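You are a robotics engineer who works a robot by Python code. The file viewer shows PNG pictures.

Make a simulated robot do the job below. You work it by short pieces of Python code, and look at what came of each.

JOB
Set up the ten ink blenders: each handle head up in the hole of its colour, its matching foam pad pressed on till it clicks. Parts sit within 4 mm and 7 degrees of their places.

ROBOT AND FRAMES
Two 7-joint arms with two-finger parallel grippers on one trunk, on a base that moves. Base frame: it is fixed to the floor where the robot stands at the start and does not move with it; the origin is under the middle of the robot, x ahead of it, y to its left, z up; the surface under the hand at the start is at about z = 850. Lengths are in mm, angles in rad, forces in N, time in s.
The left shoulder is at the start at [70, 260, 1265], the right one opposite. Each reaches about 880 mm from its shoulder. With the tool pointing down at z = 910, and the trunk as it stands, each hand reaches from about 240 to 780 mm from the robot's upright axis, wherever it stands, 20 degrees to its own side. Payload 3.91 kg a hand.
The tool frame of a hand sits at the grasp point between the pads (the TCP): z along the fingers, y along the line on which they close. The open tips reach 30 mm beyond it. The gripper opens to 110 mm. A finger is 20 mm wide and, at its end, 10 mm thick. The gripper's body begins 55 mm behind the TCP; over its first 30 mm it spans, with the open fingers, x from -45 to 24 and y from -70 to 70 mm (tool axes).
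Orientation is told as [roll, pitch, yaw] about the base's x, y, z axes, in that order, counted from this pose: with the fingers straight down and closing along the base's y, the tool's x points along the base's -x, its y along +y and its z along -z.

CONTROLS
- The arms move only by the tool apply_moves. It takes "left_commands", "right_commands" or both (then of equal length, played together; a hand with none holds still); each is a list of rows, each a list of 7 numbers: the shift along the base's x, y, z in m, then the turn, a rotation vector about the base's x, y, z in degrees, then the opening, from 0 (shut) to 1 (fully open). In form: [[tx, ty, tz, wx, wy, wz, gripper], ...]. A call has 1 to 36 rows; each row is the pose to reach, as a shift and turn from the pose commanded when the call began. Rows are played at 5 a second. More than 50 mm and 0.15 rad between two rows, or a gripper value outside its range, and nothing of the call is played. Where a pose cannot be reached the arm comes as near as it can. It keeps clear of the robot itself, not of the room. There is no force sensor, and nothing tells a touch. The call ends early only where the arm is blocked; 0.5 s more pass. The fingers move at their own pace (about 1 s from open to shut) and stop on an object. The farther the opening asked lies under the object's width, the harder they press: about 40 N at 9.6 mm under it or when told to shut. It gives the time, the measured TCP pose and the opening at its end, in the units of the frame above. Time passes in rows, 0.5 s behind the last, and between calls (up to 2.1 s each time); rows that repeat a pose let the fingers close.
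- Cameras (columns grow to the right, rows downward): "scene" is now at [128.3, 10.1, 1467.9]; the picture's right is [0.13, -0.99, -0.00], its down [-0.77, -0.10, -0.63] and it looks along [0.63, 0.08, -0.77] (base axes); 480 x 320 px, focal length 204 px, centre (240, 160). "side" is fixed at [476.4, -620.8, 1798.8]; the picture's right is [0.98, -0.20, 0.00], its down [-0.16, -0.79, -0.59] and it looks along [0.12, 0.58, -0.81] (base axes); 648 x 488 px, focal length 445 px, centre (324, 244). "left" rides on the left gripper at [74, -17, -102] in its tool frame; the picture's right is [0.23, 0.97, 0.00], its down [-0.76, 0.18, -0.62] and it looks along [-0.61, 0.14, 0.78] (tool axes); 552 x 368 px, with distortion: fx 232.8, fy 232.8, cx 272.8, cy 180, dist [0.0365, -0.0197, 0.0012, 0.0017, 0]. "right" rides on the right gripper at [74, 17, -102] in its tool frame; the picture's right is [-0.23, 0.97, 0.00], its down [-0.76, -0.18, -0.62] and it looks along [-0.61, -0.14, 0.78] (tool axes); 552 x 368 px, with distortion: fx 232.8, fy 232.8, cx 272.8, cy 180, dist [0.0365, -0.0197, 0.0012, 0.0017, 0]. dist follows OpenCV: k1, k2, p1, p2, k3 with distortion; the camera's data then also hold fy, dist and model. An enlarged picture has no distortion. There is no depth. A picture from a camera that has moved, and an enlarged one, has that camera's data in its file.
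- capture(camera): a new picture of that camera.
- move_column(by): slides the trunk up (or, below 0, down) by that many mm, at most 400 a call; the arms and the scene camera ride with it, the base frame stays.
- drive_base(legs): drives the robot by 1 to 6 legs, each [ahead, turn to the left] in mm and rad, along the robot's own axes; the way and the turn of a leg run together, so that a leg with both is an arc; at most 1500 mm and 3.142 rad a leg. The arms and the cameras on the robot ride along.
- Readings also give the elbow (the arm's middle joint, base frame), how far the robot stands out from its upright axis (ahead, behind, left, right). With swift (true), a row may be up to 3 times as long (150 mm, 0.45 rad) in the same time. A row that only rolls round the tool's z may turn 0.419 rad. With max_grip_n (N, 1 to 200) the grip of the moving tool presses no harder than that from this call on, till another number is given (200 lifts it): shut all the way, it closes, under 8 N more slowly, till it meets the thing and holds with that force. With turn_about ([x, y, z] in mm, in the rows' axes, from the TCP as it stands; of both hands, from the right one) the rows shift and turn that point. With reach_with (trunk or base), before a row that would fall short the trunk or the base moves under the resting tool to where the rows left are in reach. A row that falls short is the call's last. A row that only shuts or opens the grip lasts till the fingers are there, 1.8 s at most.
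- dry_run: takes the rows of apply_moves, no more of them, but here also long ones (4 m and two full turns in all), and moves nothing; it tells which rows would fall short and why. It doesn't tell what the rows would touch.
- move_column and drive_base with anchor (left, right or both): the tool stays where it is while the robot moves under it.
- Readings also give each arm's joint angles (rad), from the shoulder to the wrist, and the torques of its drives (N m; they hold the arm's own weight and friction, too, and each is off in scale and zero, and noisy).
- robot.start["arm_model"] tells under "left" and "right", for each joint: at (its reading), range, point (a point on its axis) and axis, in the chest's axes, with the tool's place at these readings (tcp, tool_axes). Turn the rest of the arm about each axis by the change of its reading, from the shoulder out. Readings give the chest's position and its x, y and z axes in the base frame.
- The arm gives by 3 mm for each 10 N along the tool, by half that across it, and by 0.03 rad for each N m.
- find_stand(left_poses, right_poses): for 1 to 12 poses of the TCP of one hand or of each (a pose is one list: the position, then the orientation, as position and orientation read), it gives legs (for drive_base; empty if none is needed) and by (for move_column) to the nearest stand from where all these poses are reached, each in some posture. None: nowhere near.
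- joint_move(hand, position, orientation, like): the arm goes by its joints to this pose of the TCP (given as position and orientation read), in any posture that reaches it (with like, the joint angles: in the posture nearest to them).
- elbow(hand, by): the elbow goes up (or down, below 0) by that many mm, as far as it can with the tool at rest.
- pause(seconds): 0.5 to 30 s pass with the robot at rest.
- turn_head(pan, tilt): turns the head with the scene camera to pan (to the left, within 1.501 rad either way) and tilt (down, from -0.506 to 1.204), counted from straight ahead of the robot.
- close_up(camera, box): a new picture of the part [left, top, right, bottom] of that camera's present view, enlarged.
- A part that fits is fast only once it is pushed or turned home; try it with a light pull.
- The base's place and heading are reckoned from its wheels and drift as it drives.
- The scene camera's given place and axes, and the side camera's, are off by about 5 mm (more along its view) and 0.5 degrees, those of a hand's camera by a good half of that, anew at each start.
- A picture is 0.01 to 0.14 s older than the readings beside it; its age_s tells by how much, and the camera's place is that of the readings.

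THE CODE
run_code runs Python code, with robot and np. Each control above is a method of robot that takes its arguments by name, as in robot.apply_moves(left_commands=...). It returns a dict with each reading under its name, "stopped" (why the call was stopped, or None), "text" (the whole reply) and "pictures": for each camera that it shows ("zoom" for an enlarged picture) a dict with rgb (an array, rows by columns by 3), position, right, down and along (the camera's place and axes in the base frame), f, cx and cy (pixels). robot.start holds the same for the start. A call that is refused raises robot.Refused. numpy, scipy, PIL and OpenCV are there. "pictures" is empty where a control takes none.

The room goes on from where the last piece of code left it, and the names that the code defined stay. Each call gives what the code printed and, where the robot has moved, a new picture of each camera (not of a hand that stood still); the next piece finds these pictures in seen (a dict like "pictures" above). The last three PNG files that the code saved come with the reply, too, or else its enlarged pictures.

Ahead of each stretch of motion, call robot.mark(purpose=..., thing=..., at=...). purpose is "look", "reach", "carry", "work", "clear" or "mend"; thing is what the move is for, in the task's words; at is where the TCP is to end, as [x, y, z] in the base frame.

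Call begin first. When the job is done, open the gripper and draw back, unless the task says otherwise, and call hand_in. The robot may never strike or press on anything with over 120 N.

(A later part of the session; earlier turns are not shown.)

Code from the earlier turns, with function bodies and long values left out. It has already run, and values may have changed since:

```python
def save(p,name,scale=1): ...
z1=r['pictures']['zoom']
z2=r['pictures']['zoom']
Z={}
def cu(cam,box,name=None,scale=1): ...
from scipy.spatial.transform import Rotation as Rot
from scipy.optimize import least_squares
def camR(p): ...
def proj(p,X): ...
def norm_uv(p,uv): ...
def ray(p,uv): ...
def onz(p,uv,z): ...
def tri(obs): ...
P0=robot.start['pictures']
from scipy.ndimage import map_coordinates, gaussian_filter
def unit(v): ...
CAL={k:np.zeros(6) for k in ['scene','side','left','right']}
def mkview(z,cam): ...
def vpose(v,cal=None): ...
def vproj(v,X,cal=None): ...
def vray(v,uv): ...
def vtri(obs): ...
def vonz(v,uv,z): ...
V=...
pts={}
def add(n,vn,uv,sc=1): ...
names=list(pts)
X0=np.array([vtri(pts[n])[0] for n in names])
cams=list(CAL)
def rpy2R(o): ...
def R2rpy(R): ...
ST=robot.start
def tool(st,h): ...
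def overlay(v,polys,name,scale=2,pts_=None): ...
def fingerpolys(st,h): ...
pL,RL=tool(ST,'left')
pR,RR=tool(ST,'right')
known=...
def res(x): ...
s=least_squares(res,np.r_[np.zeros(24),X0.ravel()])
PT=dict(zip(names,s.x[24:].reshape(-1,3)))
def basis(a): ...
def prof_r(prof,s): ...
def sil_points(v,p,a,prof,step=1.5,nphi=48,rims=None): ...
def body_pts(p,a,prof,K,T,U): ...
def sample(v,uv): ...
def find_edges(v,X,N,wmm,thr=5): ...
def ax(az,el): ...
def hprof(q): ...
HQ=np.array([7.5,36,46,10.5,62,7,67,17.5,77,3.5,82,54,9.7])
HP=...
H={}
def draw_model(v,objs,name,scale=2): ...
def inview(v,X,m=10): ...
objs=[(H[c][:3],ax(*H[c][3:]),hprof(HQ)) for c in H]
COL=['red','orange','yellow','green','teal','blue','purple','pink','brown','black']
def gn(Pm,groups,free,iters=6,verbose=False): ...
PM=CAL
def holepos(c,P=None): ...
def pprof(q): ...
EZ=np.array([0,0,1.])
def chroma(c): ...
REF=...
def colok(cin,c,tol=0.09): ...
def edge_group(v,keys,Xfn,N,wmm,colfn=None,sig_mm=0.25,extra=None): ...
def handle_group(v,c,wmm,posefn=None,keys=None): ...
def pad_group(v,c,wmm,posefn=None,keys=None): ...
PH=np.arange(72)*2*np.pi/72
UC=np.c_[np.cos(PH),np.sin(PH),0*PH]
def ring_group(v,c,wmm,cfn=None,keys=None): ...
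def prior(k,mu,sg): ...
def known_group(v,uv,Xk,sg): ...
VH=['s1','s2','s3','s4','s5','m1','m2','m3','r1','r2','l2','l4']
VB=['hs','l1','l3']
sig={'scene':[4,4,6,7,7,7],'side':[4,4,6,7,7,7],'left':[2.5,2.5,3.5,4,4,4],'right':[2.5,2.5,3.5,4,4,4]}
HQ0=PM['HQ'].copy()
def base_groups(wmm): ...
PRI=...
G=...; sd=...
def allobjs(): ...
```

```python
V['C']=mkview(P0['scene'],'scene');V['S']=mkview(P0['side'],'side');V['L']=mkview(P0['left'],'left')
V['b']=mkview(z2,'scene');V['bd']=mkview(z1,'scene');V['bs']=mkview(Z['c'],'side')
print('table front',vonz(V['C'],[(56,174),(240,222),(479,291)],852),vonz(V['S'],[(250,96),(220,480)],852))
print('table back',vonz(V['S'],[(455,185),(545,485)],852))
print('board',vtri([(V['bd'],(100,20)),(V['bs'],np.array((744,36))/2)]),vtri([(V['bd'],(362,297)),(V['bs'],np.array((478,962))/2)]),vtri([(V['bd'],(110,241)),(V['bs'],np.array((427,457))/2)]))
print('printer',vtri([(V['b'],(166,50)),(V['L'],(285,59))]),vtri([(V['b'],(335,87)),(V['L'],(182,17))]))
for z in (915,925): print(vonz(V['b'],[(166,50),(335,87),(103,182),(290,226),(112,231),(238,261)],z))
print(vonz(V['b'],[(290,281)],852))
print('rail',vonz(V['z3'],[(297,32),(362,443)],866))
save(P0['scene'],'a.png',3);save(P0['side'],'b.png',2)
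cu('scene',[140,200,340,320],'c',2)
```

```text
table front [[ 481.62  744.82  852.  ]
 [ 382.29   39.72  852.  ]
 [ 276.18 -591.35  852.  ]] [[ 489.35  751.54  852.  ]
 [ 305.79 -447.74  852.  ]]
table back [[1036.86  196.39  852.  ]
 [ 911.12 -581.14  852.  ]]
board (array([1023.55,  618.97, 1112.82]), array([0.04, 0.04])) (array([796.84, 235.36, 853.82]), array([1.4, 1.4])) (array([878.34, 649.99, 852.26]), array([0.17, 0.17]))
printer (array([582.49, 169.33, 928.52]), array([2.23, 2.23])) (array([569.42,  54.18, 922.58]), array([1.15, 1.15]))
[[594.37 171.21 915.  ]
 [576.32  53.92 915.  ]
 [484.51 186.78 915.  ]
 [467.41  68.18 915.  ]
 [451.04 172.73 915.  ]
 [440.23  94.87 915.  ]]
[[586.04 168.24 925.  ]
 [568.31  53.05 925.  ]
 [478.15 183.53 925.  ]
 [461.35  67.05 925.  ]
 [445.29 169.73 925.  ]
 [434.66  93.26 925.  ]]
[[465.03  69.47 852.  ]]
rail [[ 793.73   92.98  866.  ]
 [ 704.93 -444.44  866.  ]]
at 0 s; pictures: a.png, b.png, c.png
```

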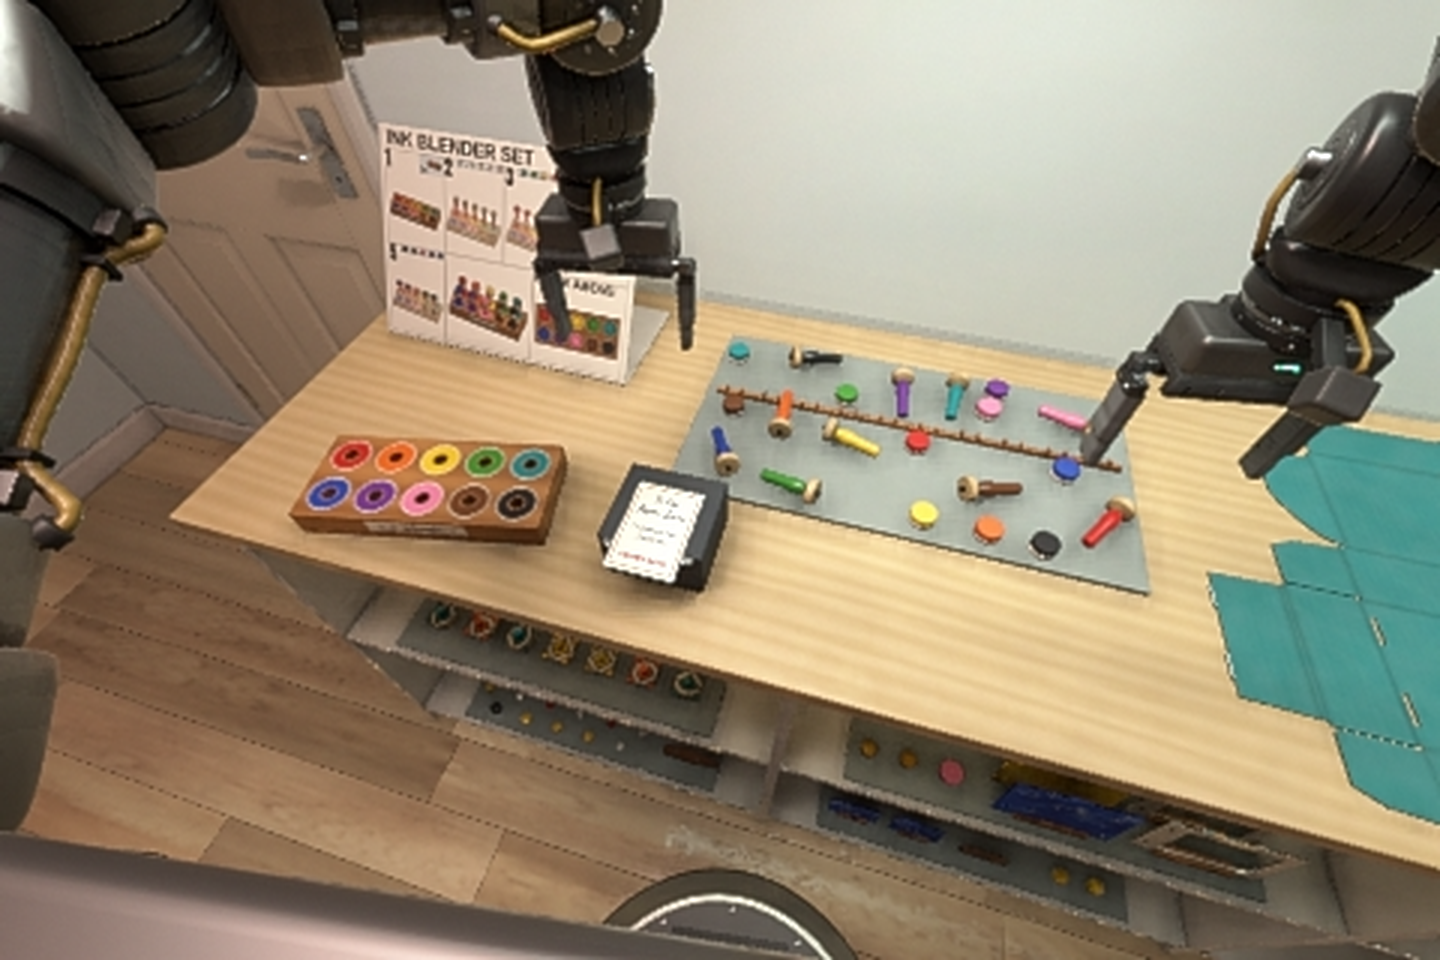

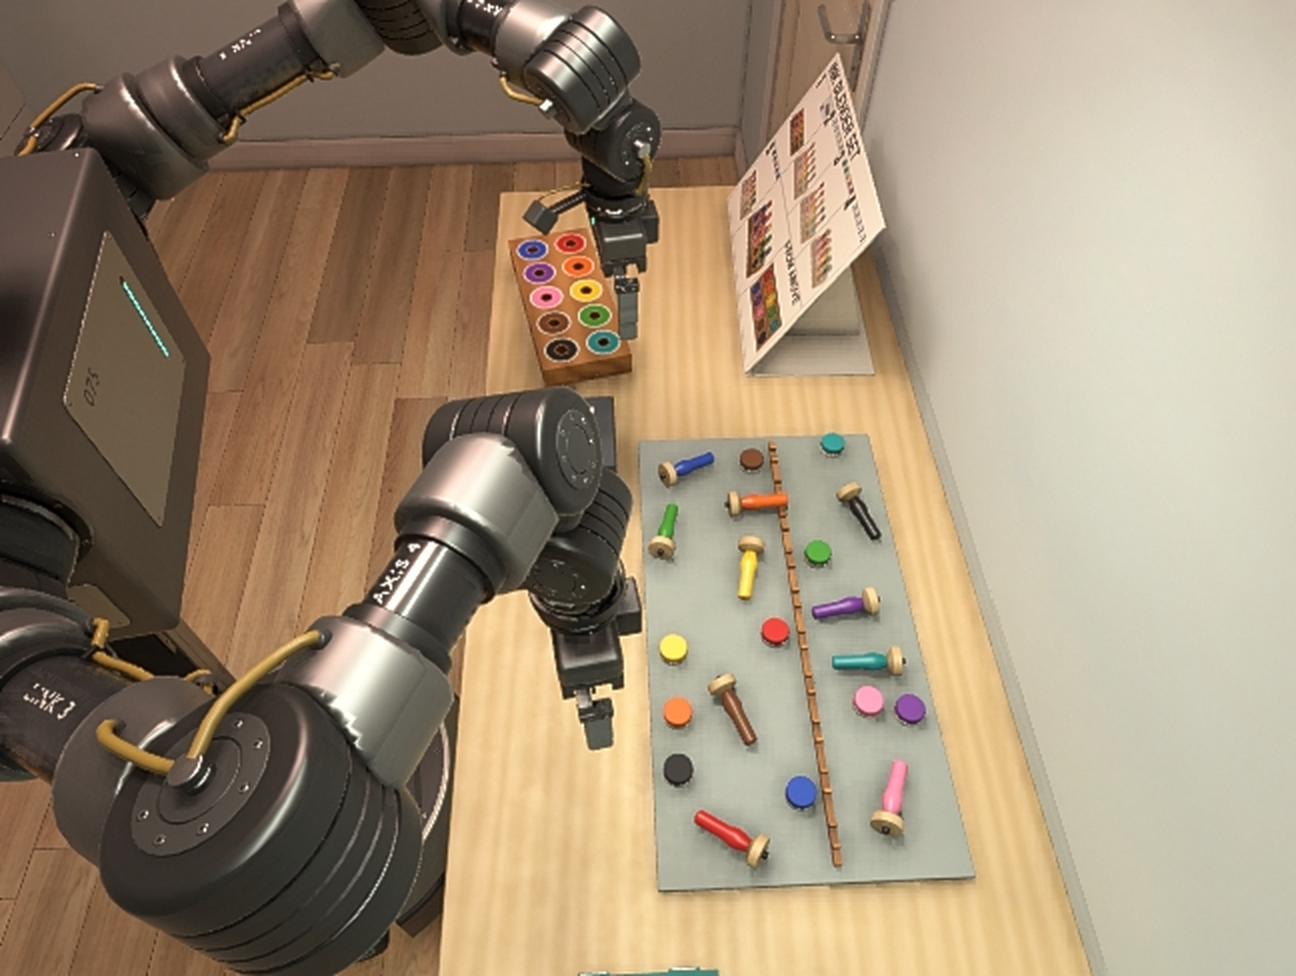

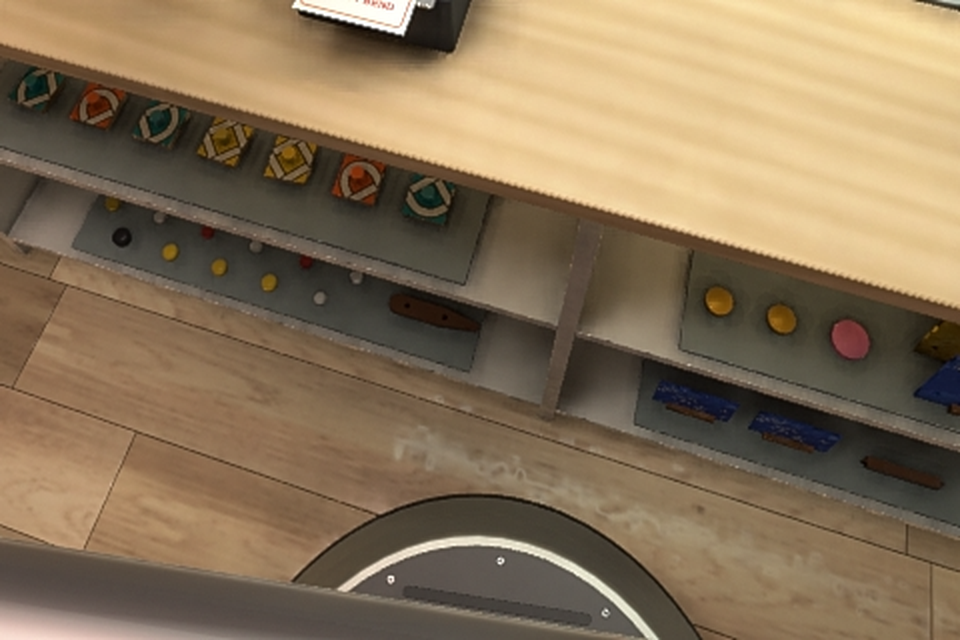

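```python
import time,os
print(os.cpu_count())
AM={h:{k:np.array(v) for k,v in ST['arm_model'][h].items()} for h in('left','right')}
def rodr(k,th):
    K=np.array([[0,-k[2],k[1]],[k[2],0,-k[0]],[-k[1],k[0],0]]); return np.eye(3)+np.sin(th)[:,None,None]*K+(1-np.cos(th))[:,None,None]*(K@K)
def fk(h,Q):
    m=AM[h]; Q=np.atleast_2d(Q); n=len(Q); R=np.tile(np.eye(3),(n,1,1)); t=np.zeros((n,3)); Ps=[];As=[]
    for j in range(7):
        a=unit(m['axis'][j]); p=m['point'][j]; Ps.append(R@p+t); As.append(R@a)
        Rj=rodr(a,Q[:,j]-m['at'][j]); t=t+np.einsum('nij,nj->ni',R,p-Rj@p); R=R@Rj
    T=m['tool_axes'].T; U,_,Vt=np.linalg.svd(T)
    return R@m['tcp']+t,R@(U@Vt),np.stack(Ps,1),np.stack(As,1)
def ik(h,P,Rt,Q,iters=40,margin=0.05,null=0.0,qref=None):
    """batched, chest frame"""
    lo=AM[h]['range'][:,0]+margin; hi=AM[h]['range'][:,1]-margin; Q=np.clip(Q.copy(),lo,hi); mid=(lo+hi)/2; hw=(hi-lo)/2
    for it in range(iters):
        p,R,Ps,As=fk(h,Q); e=np.c_[(P-p)/300,Rot.from_matrix(Rt@R.transpose(0,2,1)).as_rotvec()]
        J=np.concatenate([np.cross(As,p[:,None]-Ps)/300,As],2).transpose(0,2,1)
        g=np.zeros_like(Q)
        if null and it<iters-6:
            x=(Q-mid)/hw; g=-null*x**5/hw
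        for rep in range(2):
            Ji=J.transpose(0,2,1)@np.linalg.inv(J@J.transpose(0,2,1)+1e-3*np.eye(6))
            dq=np.einsum('nij,nj->ni',Ji,e-np.einsum('nij,nj->ni',J,g))+g
            blk=((Q<=lo+1e-6)&(dq<0))|((Q>=hi-1e-6)&(dq>0)); J=J*(~blk)[:,None,:]; g=g*~blk
        dq*=np.minimum(1,0.4/(np.abs(dq).max(1)+1e-9))[:,None]; Q=np.clip(Q+dq,lo,hi)
    p,R,Ps,As=fk(h,Q); err=np.linalg.norm(P-p,axis=1)+300*np.linalg.norm(Rot.from_matrix(Rt@R.transpose(0,2,1)).as_rotvec(),axis=1)
    return Q,err,Ps
def toolR(az,tilt):
    """tool leaning back by tilt toward azimuth az (wrist on that side); tool +x points away from az/up"""
    d=np.array([np.cos(az),np.sin(az),0]); z=-(np.sin(tilt)*d+np.cos(tilt)*EZ); x=-np.cos(tilt)*d+np.sin(tilt)*EZ
    return np.c_[x,np.cross(z,x),z]
def placeR(az,th):
    """wrist on the side az, th from the vertical, camera beneath"""
    return toolR(az+np.pi,-th)
def headc(c): return PM['H'+c][:3]+70.7*ax(*PM['H'+c][3:])
def to_chest(stand,P,R):
    x,y,hd,z=stand; Rz=Rot.from_euler('z',hd).as_matrix(); return (P-np.array([x,y,z]))@Rz,Rz.T@R
rng=np.random.default_rng(0)
def feas(h,stand,poses,ns=16,margin=0.1):
    P=np.array([p for p,R in poses]);R=np.array([R for p,R in poses]); P,R=to_chest(stand,P,R)
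    lo,hi=AM[h]['range'].T; n=len(P)
    Q0=lo+(hi-lo)*(0.15+0.7*rng.random((n*ns,7)))
    Q,err,Ps=ik(h,np.repeat(P,ns,0),np.repeat(R,ns,0),Q0,50,margin,0.3)
    ok=(err<2)&(Ps[:,3,2]+stand[3]>1000)
    mg=np.minimum(Q-lo,hi-Q)[:,:6].min(1); mg=np.where(ok,mg,-1).reshape(n,ns); i=mg.argmax(1)
    return mg.max(1),Q.reshape(n,ns,7)[np.arange(n),i],Ps.reshape(n,ns,7,3)[np.arange(n),i]
D=np.radians
def report(h,stand):
    print(h,stand)
    tl=[10,20,30,40]
    poses=[(headc(c)-20*toolR(PM['H'+c][3],D(t))[:,2],toolR(PM['H'+c][3],D(t))) for c in COL for t in tl]
    mg,Q,_=feas(h,stand,poses); 
    for c,m in zip(COL,mg.reshape(10,-1)): print('  pick',c,m)
    poses=[(np.r_[PM['P'+c],890],toolR(0,0)) for c in COL]+[(holepos(c)+[0,0,80],toolR(0,0)) for c in COL]
    mg,Q,_=feas(h,stand,poses); print('  pads',mg[:10],mg[10:])
    for th in(45,65):
        azs=[140,160,180,200,220,240,270]
        poses=[(holepos(c)+[0,0,42]-20*placeR(D(a),D(th))[:,2],placeR(D(a),D(th))) for c in('red','teal','blue','black') for a in azs]
        mg,Q,_=feas(h,stand,poses); print('  place',th,'\n',mg.reshape(4,-1))
t0=time.time()
report('right',(65,113,D(60),1265)); print(time.time()-t0)
report('left',(30,-40,D(-55),1265))
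```

```text
2
right (65, 113, np.float64(1.0471975511965976), 1265)
  pick red [ 0.21  0.1   0.1  -1.  ]
  pick orange [0.42 0.32 0.25 0.21]
  pick yellow [0.64 0.54 0.49 0.52]
  pick green [0.23 0.26 0.32 0.27]
  pick teal [ 0.68  0.28 -1.   -1.  ]
  pick blue [ 0.18  0.11 -1.   -1.  ]
  pick purple [ 0.33  0.1   0.1  -1.  ]
  pick pink [ 0.33 -1.   -1.   -1.  ]
  pick brown [0.54 0.47 0.41 0.41]
  pick black [0.5  0.55 0.64 0.67]
  pads [0.61 0.57 0.41 0.54 0.38 0.35 0.45 0.43 0.43 0.51] [ 0.29  0.34  0.37  0.35  0.16  0.36  0.39  0.39 -1.    0.25]
  place 45 
 [[ 0.1  -1.   -1.    0.16  0.27  0.42  0.71]
 [-1.   -1.   -1.    0.1  -1.   -1.    0.23]
 [-1.   -1.    0.1  -1.    0.26 -1.    0.58]
 [-1.   -1.   -1.   -1.   -1.   -1.   -1.  ]]
  place 65 
 [[-1.   -1.   -1.    0.14  0.43  0.58  0.69]
 [-1.   -1.   -1.   -1.    0.1   0.13  0.33]
 [-1.   -1.   -1.   -1.    0.26  0.19  0.55]
 [-1.   -1.   -1.   -1.   -1.   -1.    0.17]]
1.2606382369995117
left (30, -40, np.float64(-0.9599310885968813), 1265)
  pick red [ 0.21  0.14 -1.   -1.  ]
  pick orange [0.46 0.45 0.39 0.34]
  pick yellow [0.39 0.25 0.73 0.92]
  pick green [ 0.31  0.2   0.14 -1.  ]
  pick teal [ 0.15 -1.   -1.   -1.  ]
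  pick blue [0.32 0.23 0.17 0.15]
  pick purple [ 0.11  0.15 -1.   -1.  ]
  pick pink [-1. -1. -1. -1.]
  pick brown [0.42 0.54 0.56 0.53]
  pick black [0.41 0.56 0.82 1.08]
  pads [ 0.4   0.1   0.37  0.4   0.34  0.3   0.45  0.29  0.42 -1.  ] [0.33 0.29 0.46 0.57 0.5  0.21 0.23 0.4  0.48 0.32]
  place 45 
 [[-1.   -1.    0.1   0.2   0.3   0.66  0.67]
 [ 0.1   0.14  0.19  0.14  0.12  0.16  0.36]
 [-1.   -1.    0.1   0.17  0.25  0.56  0.6 ]
 [ 0.1   0.11  0.16 -1.   -1.   -1.    0.17]]
  place 65 
 [[ 0.11 -1.    0.23  0.13 -1.    0.62  0.49]
 [ 0.16  0.34 -1.   -1.   -1.   -1.    0.44]
 [ 0.1  -1.    0.2  -1.   -1.    0.52  0.49]
 [ 0.12  0.24  0.1   0.12 -1.   -1.    0.26]]
at 0 s; pictures: none, as the robot has not moved
```

```python
def boxdist(P):
    lo=np.array([-150,-190,-500]);hi=np.array([170,190,70]); return np.linalg.norm(np.maximum(0,np.maximum(lo-P,P-hi)),axis=-1)
def feas(h,stand,poses,ns=10,margin=0.04):
    P=np.array([p for p,R in poses]);R=np.array([R for p,R in poses]); P,R=to_chest(stand,P,R)
    lo,hi=AM[h]['range'].T; n=len(P)
    Q0=np.array([1.0,0.8,-0.9,1.5,-0.3,0,0])+np.array([1.1,0.8,1.2,0.6,1,1,2.6])*(2*rng.random((n*ns,7))-1)
    Q,err,Ps=ik(h,np.repeat(P,ns,0),np.repeat(R,ns,0),Q0,40,margin,0.15)
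    ok=(err<2)&(Ps[:,3,2]+stand[3]>1000)&(boxdist(Ps[:,3:6]).min(1)>85)
    mg=np.minimum(Q-lo,hi-Q)[:,:6].min(1); mg=np.where(ok,mg,-1).reshape(n,ns); i=mg.argmax(1)
    return mg.max(1),Q.reshape(n,ns,7)[np.arange(n),i],Ps.reshape(n,ns,7,3)[np.arange(n),i]
def score(h,stand):
    poses=[]
    for c in COL:
        t=20 if c in('red','teal','purple','pink') else 32
        R=toolR(PM['H'+c][3],D(t)); poses.append((headc(c)-20*R[:,2],R))
    for c in COL:
        t=20 if c in('red','teal','purple','pink') else 32
        R=placeR(D(240),D(83-t)); poses.append((holepos(c)+[0,0,42]-20*R[:,2],R))
    poses+=[(np.r_[PM['P'+c],890],toolR(0,0)) for c in ('teal','purple','blue','black')]+[(holepos(c)+[0,0,80],toolR(0,0)) for c in('red','blue','black')]
    return feas(h,stand,poses)[0]
nt=np.array([0.988,-0.155]); et=np.array([0.155,0.988]); out=[]
t0=time.time()
for hd in (20,35,50):
    for along in (60,140,220):
        for z in (1165,1265,1365):
            xy=nt*45+et*along; st=(*xy,D(hd),z); m=score('right',st); out.append(('right',hd,along,z,m)); print('right',hd,along,z,(m<0).sum(),np.round(np.sort(m)[:6],2),round(m.mean(),2))
print(time.time()-t0)
```

```text
right 20 60 1165 8 [-1. -1. -1. -1. -1. -1.] -0.07
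right 20 60 1265 7 [-1. -1. -1. -1. -1. -1.] 0.0
right 20 60 1365 9 [-1. -1. -1. -1. -1. -1.] -0.05
right 20 140 1165 6 [-1. -1. -1. -1. -1. -1.] 0.05
right 20 140 1265 5 [-1.   -1.   -1.   -1.   -1.    0.04] 0.14
right 20 140 1365 8 [-1. -1. -1. -1. -1. -1.] 0.05
right 20 220 1165 4 [-1.   -1.   -1.   -1.    0.04  0.04] 0.1
right 20 220 1265 7 [-1. -1. -1. -1. -1. -1.] 0.06
right 20 220 1365 8 [-1. -1. -1. -1. -1. -1.] 0.09
right 35 60 1165 4 [-1.   -1.   -1.   -1.    0.04  0.15] 0.18
right 35 60 1265 3 [-1.   -1.   -1.    0.07  0.14  0.28] 0.29
right 35 60 1365 6 [-1. -1. -1. -1. -1. -1.] 0.21
right 35 140 1165 3 [-1.   -1.   -1.    0.04  0.04  0.04] 0.18
right 35 140 1265 4 [-1.   -1.   -1.   -1.    0.14  0.2 ] 0.24
right 35 140 1365 5 [-1.   -1.   -1.   -1.   -1.    0.25] 0.29
right 35 220 1165 6 [-1. -1. -1. -1. -1. -1.] 0.0
right 35 220 1265 2 [-1.   -1.    0.04  0.09  0.13  0.15] 0.24
right 35 220 1365 5 [-1.   -1.   -1.   -1.   -1.    0.21] 0.24
right 50 60 1165 3 [-1.   -1.   -1.    0.04  0.07  0.12] 0.19
right 50 60 1265 0 [0.04 0.08 0.1  0.16 0.16 0.17] 0.4
right 50 60 1365 3 [-1.   -1.   -1.    0.17  0.2   0.41] 0.39
right 50 140 1165 4 [-1.   -1.   -1.   -1.    0.04  0.05] 0.1
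right 50 140 1265 4 [-1.   -1.   -1.   -1.    0.09  0.13] 0.16
right 50 140 1365 3 [-1.   -1.   -1.    0.08  0.28  0.29] 0.34
right 50 220 1165 10 [-1. -1. -1. -1. -1. -1.] -0.2
right 50 220 1265 7 [-1. -1. -1. -1. -1. -1.] -0.06
right 50 220 1365 6 [-1. -1. -1. -1. -1. -1.] 0.14
4.548305988311768
at 0 s; pictures: none, as the robot has not moved
```

```python
def score2(h,stand):
    poses=[]
    for c in COL:
        t=18 if c in('red','teal','purple','pink','blue') else 30
        R=toolR(PM['H'+c][3],D(t)); poses.append((headc(c)-20*R[:,2],R))
    for c in COL:
        t=18 if c in('red','teal','purple','pink','blue') else 30
        R=placeR(D(245),D(83-t)); poses.append((holepos(c)+[0,0,42]-20*R[:,2],R))
    poses+=[(np.r_[PM['P'+c],890],toolR(0,0)) for c in ('teal','purple','blue','black')]+[(holepos(c)+[0,0,80],toolR(0,0)) for c in('red','blue','black')]
    return feas(h,stand,poses,ns=30)
lab=['k'+c for c in COL]+['i'+c for c in COL]+['pt','pp','pb','pk','or','ob','ok']
for hd in (42,52,62):
    for along in (0,50,100):
        for z in (1265,1320):
            xy=nt*45+et*along; st=(*xy,D(hd),z); m=score2('right',st)[0]; o=np.argsort(m)[:5]; print(hd,along,z,[(lab[i],round(float(m[i]),2)) for i in o],round(m.mean(),2))
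```

```text
42 0 1265 [('or', -1.0), ('ob', -1.0), ('kpurple', 0.15), ('kteal', 0.16), ('kbrown', 0.21)] 0.39
42 0 1320 [('kteal', -1.0), ('ob', -1.0), ('or', -1.0), ('kyellow', 0.17), ('kpurple', 0.18)] 0.38
42 50 1265 [('or', -1.0), ('ob', -1.0), ('kteal', 0.04), ('kpurple', 0.06), ('kgreen', 0.27)] 0.38
42 50 1320 [('or', -1.0), ('ob', -1.0), ('kpurple', 0.23), ('kbrown', 0.3), ('kteal', 0.3)] 0.45
42 100 1265 [('ob', -1.0), ('kpurple', 0.08), ('or', 0.11), ('pt', 0.17), ('kteal', 0.17)] 0.39
42 100 1320 [('kteal', -1.0), ('ob', 0.08), ('or', 0.1), ('kpurple', 0.15), ('iblack', 0.34)] 0.48
52 0 1265 [('or', -1.0), ('ob', -1.0), ('kpurple', 0.14), ('kteal', 0.15), ('korange', 0.21)] 0.4
52 0 1320 [('or', -1.0), ('ob', -1.0), ('kbrown', 0.21), ('kteal', 0.25), ('kpurple', 0.25)] 0.46
52 50 1265 [('kteal', 0.06), ('kpurple', 0.1), ('ob', 0.2), ('iblack', 0.21), ('kyellow', 0.22)] 0.43
52 50 1320 [('kpurple', 0.07), ('ob', 0.16), ('kteal', 0.2), ('or', 0.24), ('iblack', 0.33)] 0.52
52 100 1265 [('kpurple', -1.0), ('iblack', 0.1), ('kteal', 0.16), ('or', 0.16), ('kpink', 0.17)] 0.33
52 100 1320 [('kpurple', 0.12), ('kyellow', 0.17), ('or', 0.22), ('iblack', 0.23), ('kteal', 0.26)] 0.46
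62 0 1265 [('ob', 0.13), ('korange', 0.2), ('kpurple', 0.2), ('iblack', 0.2), ('kgreen', 0.21)] 0.45
62 0 1320 [('kpurple', 0.29), ('kred', 0.33), ('pt', 0.33), ('iblack', 0.33), ('kgreen', 0.34)] 0.54
62 50 1265 [('iblack', 0.09), ('kblack', 0.15), ('kblue', 0.17), ('kred', 0.2), ('kyellow', 0.2)] 0.37
62 50 1320 [('kred', 0.15), ('iblack', 0.23), ('or', 0.27), ('pt', 0.28), ('kblue', 0.3)] 0.48
62 100 1265 [('iblack', -1.0), ('ibrown', 0.09), ('kblue', 0.13), ('kpink', 0.15), ('iteal', 0.17)] 0.28
62 100 1320 [('kteal', -1.0), ('kred', 0.14), ('iblack', 0.14), ('kpink', 0.15), ('ibrown', 0.23)] 0.37
at 0 s; pictures: none, as the robot has not moved
```

```python
st=(43,25,D(60),1315)
m,Q,Ps=score2('right',st)
Rz=Rot.from_euler('z',st[2]).as_matrix()
for l,a,q,p in zip(lab,m,Q,Ps): print(l.ljust(8),round(a,2),q,'elbow',np.round(Rz@p[3]+[st[0],st[1],st[3]]))
cu('side',[150,300,270,488],'a',2)
# hole radius and the seam of the holder
for c in ('black','teal','brown'):
    v=V['l1']; cpos=holepos(c); rs=np.arange(6,11,0.25)
    print(c,np.round([sample(v,vproj(v,cpos+UC*r)).sum(-1).mean() for r in rs]))
print(rs)
hb=cu('side',[268,172,322,196],'b',1.5)
```

```text
kred     0.26 [-0.82  1.43 -1.64  0.89  1.2   0.56 -2.35] elbow [ 593. -284. 1261.]
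korange  0.45 [ 0.96  1.44 -1.69  2.06 -1.01 -0.91  0.12] elbow [ 656. -174. 1266.]
kyellow  0.48 [1.4  0.3  2.08 1.52 0.89 0.34 2.71] elbow [ 596.  185. 1240.]
kgreen   0.35 [-0.52  1.73 -1.13  2.16  0.65 -0.35 -1.86] elbow [ 645. -209. 1338.]
kteal    0.29 [ 0.77  1.27 -2.27  0.33 -0.48  1.32  2.61] elbow [ 650. -154. 1206.]
kblue    0.34 [ 0.57  1.38 -1.14  2.17 -1.1  -0.75 -0.23] elbow [ 653. -171. 1237.]
kpurple  0.19 [ 1.1   1.19 -2.38  0.43 -0.93  1.12  2.17] elbow [ 667. -100. 1221.]
kpink    0.36 [ 2.07  1.87  2.21  0.5   1.03  0.64 -0.96] elbow [ 554. -318. 1233.]
kbrown   0.49 [-0.36  1.69 -0.79  2.03 -0.96 -0.52  1.26] elbow [ 645. -208. 1331.]
kblack   0.54 [1.35 0.38 2.03 1.04 0.81 0.42 2.43] elbow [ 612.  157. 1226.]
ired     1.0 [ 0.95  0.61 -1.55  1.51  0.25 -0.8   1.33] elbow [ 602.   92. 1125.]
iorange  0.81 [ 0.47  0.51 -0.59  1.7  -0.31 -0.97  0.96] elbow [ 538.   23. 1024.]
iyellow  0.65 [ 0.28  0.52 -0.37  1.86 -0.38 -0.99  0.89] elbow [ 516.  -31. 1001.]
igreen   0.51 [ 0.15  0.65 -0.33  2.   -0.42 -0.96  1.  ] elbow [ 530.  -90. 1014.]
iteal    0.45 [ 0.73  1.08 -1.77  2.06  0.84 -0.74  0.95] elbow [ 646.  -88. 1158.]
iblue    0.91 [ 0.81  0.53 -1.42  1.61  0.4  -0.92  1.06] elbow [ 570.   90. 1081.]
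ipurple  0.73 [ 0.82  0.65 -1.58  1.78  0.58 -0.97  1.02] elbow [ 597.   55. 1097.]
ipink    0.59 [ 0.82  0.75 -1.74  1.93  0.83 -0.97  0.9 ] elbow [ 615.   23. 1109.]
ibrown   0.4 [ 0.88  0.93 -1.66  2.12  0.27 -1.11  1.32] elbow [ 646.  -20. 1153.]
iblack   0.28 [ 0.85  1.02 -1.84  2.23  0.68 -1.07  1.02] elbow [ 650.  -58. 1161.]
pt       0.37 [ 1.29  1.06 -1.84  0.77 -1.1   0.26  2.41] elbow [ 677.  -30. 1249.]
pp       0.94 [-0.15  1.62 -1.22  0.97 -0.25  0.64  2.49] elbow [ 636. -226. 1304.]
pb       0.75 [-0.4   1.73 -1.65  1.43  0.5   0.27  2.75] elbow [ 635. -226. 1343.]
pk       0.6 [-0.15  1.78 -1.89  1.91  0.47 -0.1   2.5 ] elbow [ 628. -235. 1367.]
or       0.39 [ 1.12 -0.    0.04  0.49 -0.71 -1.62  1.75] elbow [ 480.  262. 1178.]
ob       0.16 [ 0.93 -0.12 -0.29  0.88  0.6  -1.85  0.74] elbow [ 414.  259. 1115.]
ok       0.39 [ 1.73  0.65 -2.15  1.87 -1.08 -0.02 -2.48] elbow [ 641.  126. 1348.]
black [ 98.  99.  99. 100. 101. 104. 112. 128. 156. 192. 232. 265. 283. 282. 263. 233. 201. 174. 157. 148.]
teal [103. 104. 106. 108. 112. 119. 131. 150. 177. 210. 245. 277. 302. 318. 325. 325. 319. 312. 304. 298.]
brown [106. 106. 106. 107. 108. 113. 122. 139. 167. 203. 242. 275. 295. 301. 293. 277. 259. 245. 236. 231.]
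[ 6.    6.25  6.5   6.75  7.    7.25  7.5   7.75  8.    8.25  8.5   8.75  9.    9.25  9.5   9.75 10.   10.25 10.5  10.75]
at 0 s; pictures: a.png, b.png
```

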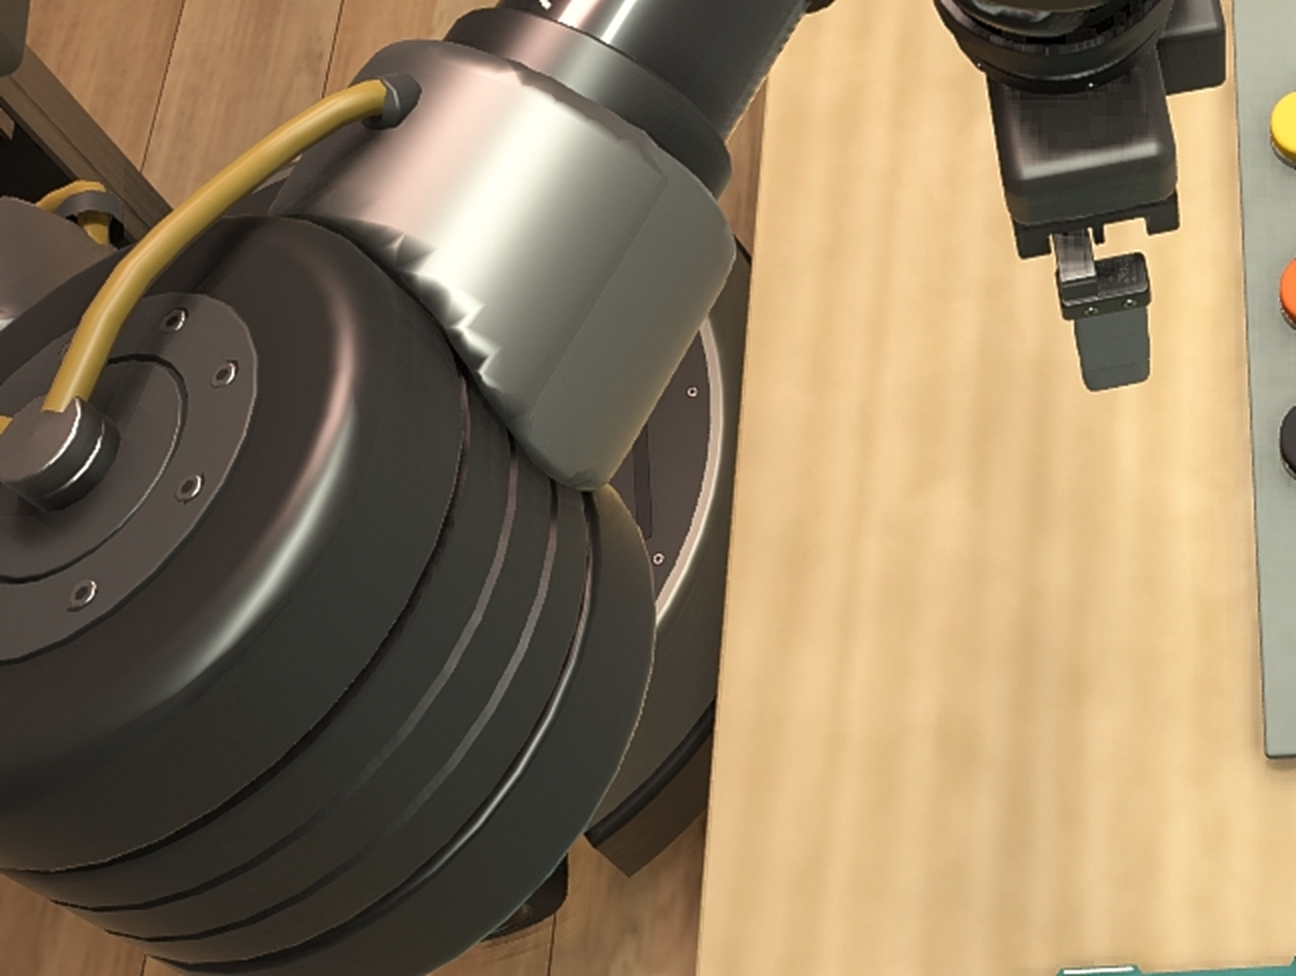

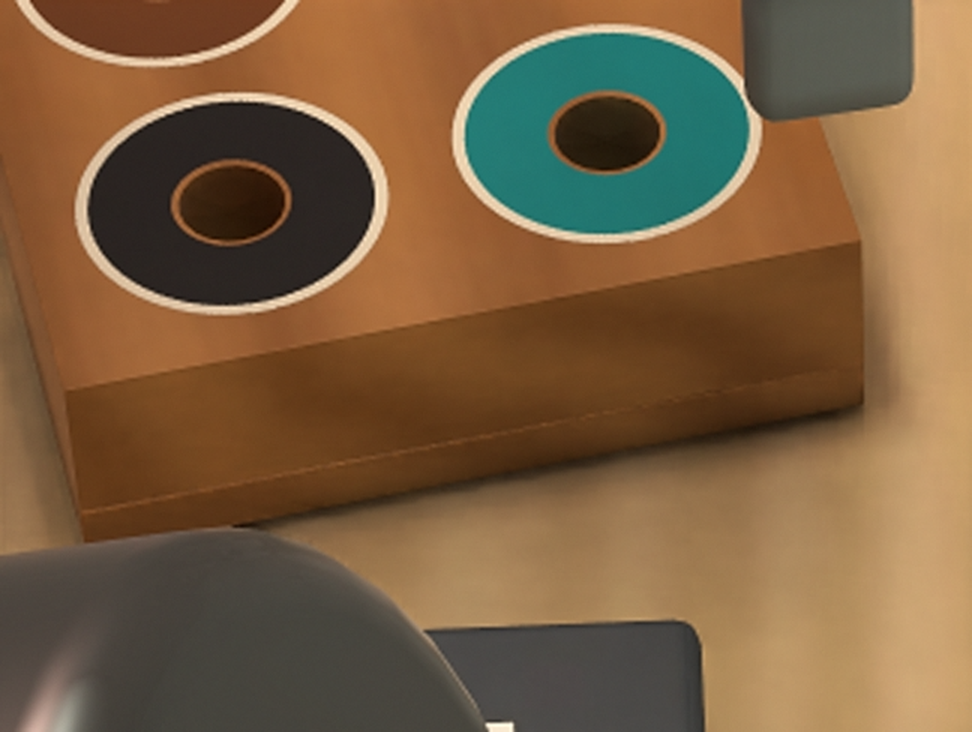

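```python
def manifold(h,stand,P,R,ns=150,margin=0.02):
    Pc,Rc=to_chest(stand,P[None],R[None]); lo,hi=AM[h]['range'].T
    Q0=np.array([0.9,1.0,-1.3,1.4,0,0,0])+np.array([1.6,1.0,1.1,0.9,1.3,1.1,2.9])*(2*rng.random((ns,7))-1)
    Q,err,Ps=ik(h,np.repeat(Pc,ns,0),np.repeat(Rc,ns,0),Q0,25,margin,0)
    ok=(err<1)&(Ps[:,3,2]+stand[3]>1030)&(boxdist(Ps[:,3:6]).min(1)>85)&(Q[:,2]<0.3)&(np.abs(Q[:,5])<1.45)
    return Q[ok],Ps[ok]
def best(h,stand,P,R):
    Q,Ps=manifold(h,stand,P,R); lo,hi=AM[h]['range'].T
    if len(Q)==0: return -1,None,None
    mg=np.minimum(Q-lo,hi-Q).min(1); i=mg.argmax(); return mg[i],Q[i],(Ps[:,3,2].min()+stand[3],Ps[:,3,2].max()+stand[3])
for st in [(43,25,D(60),1315),(43,25,D(52),1290)]:
    print(st)
    for c in COL:
        for t in (15,30):
            R=toolR(PM['H'+c][3],D(t)); m,q,e=best('right',st,headc(c)-20*R[:,2],R); print(' ',c,t,round(m,2),q,np.round(e) if e else None)
    for c in ('red','blue','teal','black'):
        print(' pad on',c,[(a,round(float(best('right',st,holepos(c)+[0,0,75],toolR(D(a),0))[0]),2)) for a in range(-180,180,45)])
```

```text
(43, 25, np.float64(1.0471975511965976), 1315)
  red 15 0.36 [-0.8   1.49 -1.66  1.03  1.1   0.49 -2.46] [1232. 1320.]
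  red 30 0.32 [-0.84  1.25 -0.52  0.42 -1.02  1.36  2.19] [1194. 1235.]
  orange 15 0.52 [ 1.37  1.49 -2.03  1.96 -0.94 -0.51 -0.04] [1176. 1387.]
  orange 30 0.45 [ 0.91  1.44 -1.63  2.06 -1.01 -0.91  0.12] [1159. 1299.]
  yellow 15 0.3 [ 1.57  1.43 -2.24  1.63 -1.17 -0.02  1.62] [1243. 1379.]
  yellow 30 0.19 [ 1.55  1.18 -2.37  1.44 -1.28  0.15  1.66] [1263. 1301.]
  green 15 0.32 [ 1.34  1.82 -2.24  2.19 -0.47 -0.42 -1.62] [1123. 1373.]
  green 30 0.35 [-0.77  1.76 -0.94  2.16  0.72 -0.35 -1.85] [1113. 1338.]
  teal 15 0.35 [ 0.83  1.3  -2.18  0.38 -0.73  1.18  2.4 ] [1165. 1249.]
  teal 30 -1 None None
  blue 15 0.37 [ 0.71  1.38 -1.28  2.15 -1.09 -0.67 -0.23] [1170. 1309.]
  blue 30 0.28 [-0.06  1.23 -0.45  2.24 -1.19 -1.09 -0.31] [1156. 1289.]
  purple 15 0.39 [ 1.11  1.25 -2.17  0.5  -1.07  0.9   2.07] [1169. 1266.]
  purple 30 -1 None None
  pink 15 0.27 [-0.88  1.24 -1.32  0.3   1.18  0.55 -0.71] [1194. 1261.]
  pink 30 0.21 [-0.94  1.04 -0.47  0.25  0.89  1.06 -1.19] [1142. 1185.]
  brown 15 0.52 [ 1.06  1.87 -2.04  1.99 -0.81 -0.38  0.85] [1244. 1386.]
  brown 30 0.49 [-0.33  1.69 -0.81  2.02 -0.96 -0.52  1.26] [1281. 1351.]
  black 15 0.37 [ 1.46  1.13 -2.2   0.99 -1.1   0.15  0.77] [1211. 1296.]
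  black 30 0.25 [ 1.41  0.94 -2.32  0.86 -1.21  0.12  0.86] [1219. 1269.]
 pad on red [(-180, 0.11), (-135, 0.11), (-90, 0.08), (-45, 0.23), (0, 0.11), (45, 0.11), (90, 0.09), (135, 0.14)]
 pad on blue [(-180, 0.31), (-135, 0.31), (-90, 0.31), (-45, 0.3), (0, 0.19), (45, 0.3), (90, 0.31), (135, 0.31)]
 pad on teal [(-180, 0.4), (-135, 0.39), (-90, 0.39), (-45, 0.4), (0, 0.32), (45, 0.25), (90, 0.39), (135, 0.4)]
 pad on black [(-180, 0.4), (-135, 0.41), (-90, 0.4), (-45, 0.39), (0, 0.38), (45, 0.06), (90, 0.4), (135, 0.4)]
(43, 25, np.float64(0.9075712110370514), 1290)
  red 15 0.36 [ 1.45  2.   -2.21  1.24 -1.02  0.49  2.51] [1231. 1344.]
  red 30 0.29 [-0.85  1.46 -1.21  0.7   1.18  1.08 -2.23] [1169. 1291.]
  orange 15 0.4 [ 1.55  1.29 -2.1   1.94 -1.06 -0.46  0.04] [1184. 1387.]
  orange 30 0.35 [ 1.51  1.2  -2.18  2.05 -1.12 -0.82  0.28] [1187. 1296.]
  yellow 15 0.25 [ 1.67  1.21 -2.27  1.61 -1.22  0.04  1.66] [1242. 1308.]
  yellow 30 0.15 [ 1.62  0.97 -2.41  1.4  -1.32  0.23  1.67] [1260. 1292.]
  green 15 0.29 [ 1.58  1.66 -2.24  2.22 -0.74 -0.42 -1.47] [1253. 1377.]
  green 30 0.29 [-0.79  1.87 -0.67  2.22  0.47 -0.39 -1.77] [1072. 1339.]
  teal 15 0.08 [ 1.05  1.06 -2.48  0.16 -0.94  1.34  2.25] [1152. 1215.]
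  teal 30 -1 None None
  blue 15 0.38 [ 1.48  1.17 -2.05  2.13 -1.07 -0.57 -0.11] [1178. 1311.]
  blue 30 0.28 [ 1.24  1.16 -1.86  2.24 -1.17 -0.99  0.02] [1165. 1289.]
  purple 15 0.2 [ 1.28  1.02 -2.37  0.38 -1.2   0.97  1.99] [1173. 1244.]
  purple 30 -1 None None
  pink 15 0.74 [-0.08  1.65 -1.83  0.97  0.72  0.57 -1.23] [1221. 1307.]
  pink 30 0.21 [ 2.02  1.99 -2.36  0.69 -1.01  0.66 -2.77] [1128. 1258.]
  brown 15 0.47 [ 0.51  1.74 -1.35  2.04 -0.97 -0.35  0.97] [1242. 1386.]
  brown 30 0.16 [-0.99  1.81  0.01  2.06 -1.13 -0.46  1.34] [1263. 1352.]
  black 15 0.26 [ 1.49  0.91 -2.15  0.87 -1.2   0.16  0.71] [1210. 1279.]
  black 30 0.18 [ 1.46  0.7  -2.39  0.72 -1.26  0.21  0.8 ] [1208. 1244.]
 pad on red [(-180, -1.0), (-135, -1.0), (-90, -1.0), (-45, -1.0), (0, -1.0), (45, -1.0), (90, -1.0), (135, -1.0)]
 pad on blue [(-180, -1.0), (-135, 0.03), (-90, -1.0), (-45, 0.16), (0, 0.15), (45, 0.13), (90, 0.14), (135, -1.0)]
 pad on teal [(-180, 0.4), (-135, 0.4), (-90, 0.4), (-45, 0.39), (0, 0.3), (45, 0.28), (90, 0.38), (135, 0.4)]
 pad on black [(-180, 0.4), (-135, 0.41), (-90, 0.41), (-45, 0.41), (0, 0.32), (45, 0.11), (90, 0.41), (135, 0.4)]
at 0 s; pictures: none, as the robot has not moved
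```

```python
def r_(x): return np.r_[vproj(V['S'],[x[0],x[2],x[1]])[0]-np.array((210,355))/2,vproj(V['S'],[x[0],-x[2],x[1]])[0]-np.array((178,622))/2]
s=least_squares(r_,[150,900,150]);print('torso lower corner x,z,halfwidth',s.x,s.fun)
def r_(x): return np.r_[vproj(V['S'],[x[0],x[2],x[1]])[0]-np.array((93,152))/2,vproj(V['S'],[x[0],-x[2],x[1]])[0]-np.array((8,445))/2]
s=least_squares(r_,[150,1300,150]);print('torso upper corner',s.x,s.fun)
st=(48,45,D(60),1300)
for c in COL:
    print(c,[(t,round(float(best('right',st,headc(c)-20*toolR(PM['H'+c][3],D(t))[:,2],toolR(PM['H'+c][3],D(t)))[0]),2)) for t in (10,20,30)],
      [(th,round(float(best('right',st,holepos(c)+[0,0,42]-20*placeR(D(245),D(th))[:,2],placeR(D(245),D(th)))[0]),2)) for th in (53,68)],
      round(float(best('right',st,holepos(c)+[0,0,85],toolR(D(90),0))[0]),2),round(float(best('right',st,np.r_[PM['P'+c],890],toolR(D(90),0))[0]),2))
```

```text
torso lower corner x,z,halfwidth [ 134.21 1090.13  171.38] [ 0.04  0.01 -0.03 -0.  ]
torso upper corner [ 129.36 1344.35  172.71] [-0.45 -0.13  0.34  0.1 ]
red [(10, 0.36), (20, 0.08), (30, 0.09)] [(53, 0.9), (68, 0.9)] 0.25 0.72
orange [(10, 0.52), (20, 0.46), (30, 0.39)] [(53, 0.71), (68, 0.74)] 0.37 0.5
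yellow [(10, 0.5), (20, 0.21), (30, 0.15)] [(53, 0.56), (68, 0.61)] 0.37 0.4
green [(10, 0.29), (20, 0.29), (30, 0.33)] [(53, 0.42), (68, 0.49)] 0.36 0.76
teal [(10, 0.58), (20, 0.26), (30, -1.0)] [(53, 0.32), (68, 0.39)] 0.37 0.46
blue [(10, 0.35), (20, 0.26), (30, 0.2)] [(53, 0.79), (68, 0.82)] 0.35 0.78
purple [(10, 0.42), (20, 0.13), (30, -1.0)] [(53, 0.6), (68, 0.65)] 0.4 0.91
pink [(10, 0.21), (20, 0.13), (30, 0.18)] [(53, 0.44), (68, 0.5)] 0.4 0.81
brown [(10, 0.53), (20, 0.48), (30, 0.46)] [(53, 0.31), (68, 0.38)] 0.4 0.45
black [(10, 0.38), (20, 0.29), (30, 0.23)] [(53, 0.2), (68, 0.27)] 0.38 0.62
at 0 s; pictures: none, as the robot has not moved
```

```python
robot.mark(purpose='reach',thing='ink blender handles and holder (stand from which the right hand reaches both)',at=[555,315,1136])
r=robot.drive_base(legs=[[40,1.047],[30,0]]); print(r['text'])
r=robot.turn_head(pan=-0.55,tilt=0.85); print(r['text']); ST=r
```

```text
time_s: 4.2
left_position: [199.2, 643.8, 1127.7]
left_orientation: [-0.001, 0.003, 1.064]
left_grip_width: 110.3
left_joint angles: [1.96, 0.239, -1.885, 1.312, -1.461, 0.422, 2.608]
left_joint torques: [23.63, 1.4, 9.01, -3.62, -0.02, 0.08, 0.13]
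left_elbow: [-25.5, 565.9, 1399.1]
right_position: [550.3, 321.4, 1136.8]
right_orientation: [0.0, 0.0, 1.061]
right_grip_width: 110.2
right_joint angles: [2.107, 0.73, -1.906, 1.944, -1.461, 0.379, 2.74]
right_joint torques: [21.58, -3.35, 7.58, -3.27, 0.03, -0.08, 0.08]
right_elbow: [636.0, 98.3, 1410.1]
trunk travel left (down, up): [-775.0, 165.0]
robot x, y, heading: [47.6, 43.2, 1.065]
stands out: [650.0, 284.0, 399.0, 565.0]
chest position: [46.9, 44.5, 1265.8]
chest axes: [[0.4866, 0.8736, 0.0005], [-0.8736, 0.4866, 0.0], [-0.0002, -0.0004, 1.0]]
head pan, tilt: [0.131, 0.883]
time_s: 5.6
left_position: [199.7, 644.1, 1127.3]
left_orientation: [-0.001, 0.003, 1.064]
left_grip_width: 110.3
left_joint angles: [1.96, 0.239, -1.885, 1.312, -1.461, 0.422, 2.608]
left_joint torques: [22.38, 1.34, 8.32, -4.22, -0.16, 0.26, 0.09]
left_elbow: [-27.6, 567.3, 1396.9]
right_position: [550.7, 321.7, 1136.5]
right_orientation: [0.0, 0.002, 1.061]
right_grip_width: 110.2
right_joint angles: [2.107, 0.73, -1.906, 1.944, -1.461, 0.377, 2.74]
right_joint torques: [20.83, -3.14, 8.16, -3.13, 0.1, 0.04, 0.13]
right_elbow: [636.0, 98.3, 1410.1]
trunk travel left (down, up): [-775.0, 165.0]
robot x, y, heading: [47.5, 43.1, 1.065]
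stands out: [651.0, 284.0, 399.0, 565.0]
chest position: [47.4, 45.0, 1265.8]
chest axes: [[0.4867, 0.8736, -0.0003], [-0.8736, 0.4867, 0.0001], [0.0002, 0.0002, 1.0]]
head pan, tilt: [-0.548, 0.852]
at 6 s; pictures: scene, right, left, side
```

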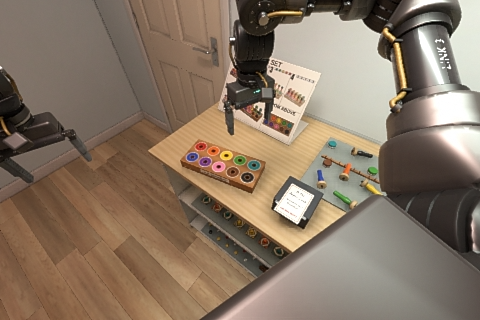

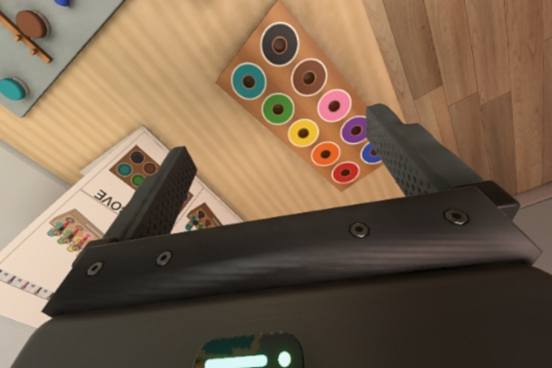

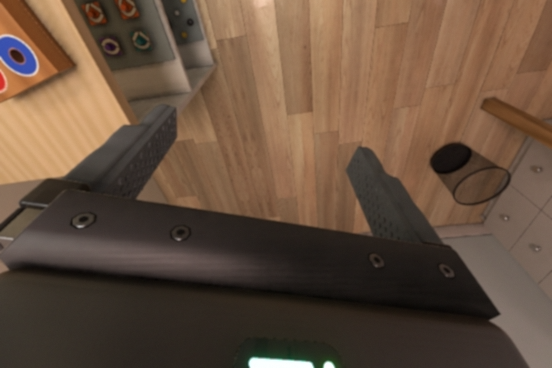

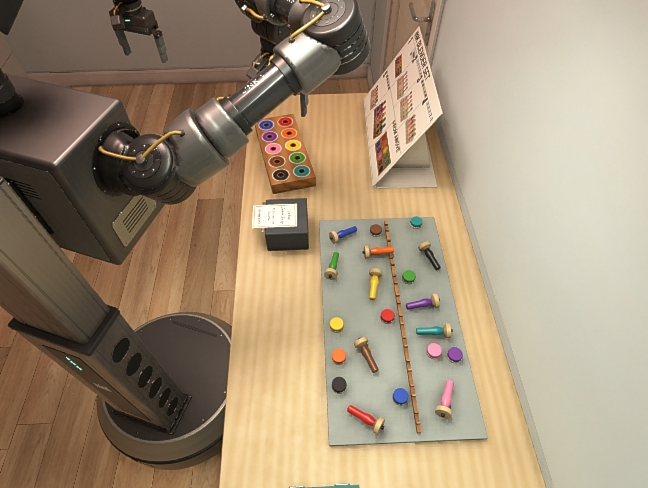

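```python
np.set_printoptions(precision=3,suppress=True,linewidth=170)
for st_,pc in ((robot.start,P0),(ST,seen)):
    for h in('left','right'):
        p,R=tool(st_,h); print(h,R.T@(pc[h]['position']-p),Rot.from_matrix(R.T@camR(pc[h])).as_rotvec())
r=robot.capture(camera='right'); print(r['text']); print({k:v for k,v in r['pictures']['right'].items() if k!='rgb'}); print({k:v for k,v in seen['right'].items() if k!='rgb'})
print(repr(ST['right_orientation']),repr(ST['right_position']))
PM['odo']=np.zeros(3)
for v in V.values(): v['old']=True; v['keys']=['odo']
def vpose(v,cal=None):
    P=cal or CAL; c=P[v['cam']]
    if 'nz' in v: c=c+P[v['nz']]
    R=v['R0']@Rot.from_rotvec(c[3:]*1e-3).as_matrix(); p=v['p0']+v['R0']@c[:3]
    if v.get('old'):
        o=P['odo']; cs,sn=np.cos(o[2]*1e-3),np.sin(o[2]*1e-3); Rz=np.array([[cs,-sn,0],[sn,cs,0],[0,0,1]]); R=Rz@R; p=Rz@p+[o[0],o[1],0]
    return R,p
known=[(dict(v,old=False),uv,Xk,sg) for v,uv,Xk,sg in known]
NZ={}
def zv(cam,box,nz=None,name=None,scale=2):
    v=mkview(cu(cam,[float(b) for b in box]),cam)
    if cam=='side': v['old']=True; v['keys']=['odo']
    elif nz:
        if nz not in PM: PM[nz]=np.zeros(6); NZ[nz]=prior(nz,np.zeros(6),[0.4,0.4,0.4,1.2,1.2,1.2])
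        v['nz']=nz; v['keys']=[nz]
    if name: save(v,name+'.png',scale)
    return v
V['n1']=zv('right',[210,10,340,110],'nz1'); V['n2']=zv('right',[275,105,405,195],'nz1'); V['n3']=zv('right',[0,0,130,110],'nz1')
V['n4']=zv('scene',[178,135,270,196],'nzs1'); V['n5']=zv('scene',[305,135,395,212],'nzs1')
rings=lambda:[holepos(c)+UC*PM['BQ'][2] for c in COL]
overlay(V['n1'],rings(),'a');overlay(V['n4'],rings(),'b');draw_model(V['n5'],allobjs(),'c');
```

```text
left [  75.906  -17.597 -103.166] [-0.566 -0.452  1.286]
right [  73.284   17.773 -102.127] [-0.478 -0.604  1.725]
left [  73.887  -16.932 -102.362] [-0.569 -0.451  1.288]
right [  73.466   16.897 -102.353] [-0.481 -0.602  1.723]
taken
{'position': array([ 500.2,  266. , 1239. ]), 'right': array([-0.74 ,  0.673,  0.001]), 'down': array([0.527, 0.578, 0.623]), 'along': array([ 0.418,  0.462, -0.782]), 'f': 232.8, 'cx': 272.8, 'cy': 180.0, 'fy': 232.8, 'dist': array([ 0.036, -0.02 ,  0.001,  0.002,  0.   ]), 'model': 'radial', 'age_s': 0.131}
{'position': array([ 500.2,  266. , 1239. ]), 'right': array([-0.74 ,  0.673,  0.001]), 'down': array([0.527, 0.578, 0.623]), 'along': array([ 0.418,  0.462, -0.782]), 'f': 232.8, 'cx': 272.8, 'cy': 180.0, 'fy': 232.8, 'dist': array([ 0.036, -0.02 ,  0.001,  0.002,  0.   ]), 'model': 'radial', 'age_s': 0.131}
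[0.0, 0.002, 1.061] [550.7, 321.7, 1136.5]
at 6 s; pictures: a.png, b.png, c.png
```

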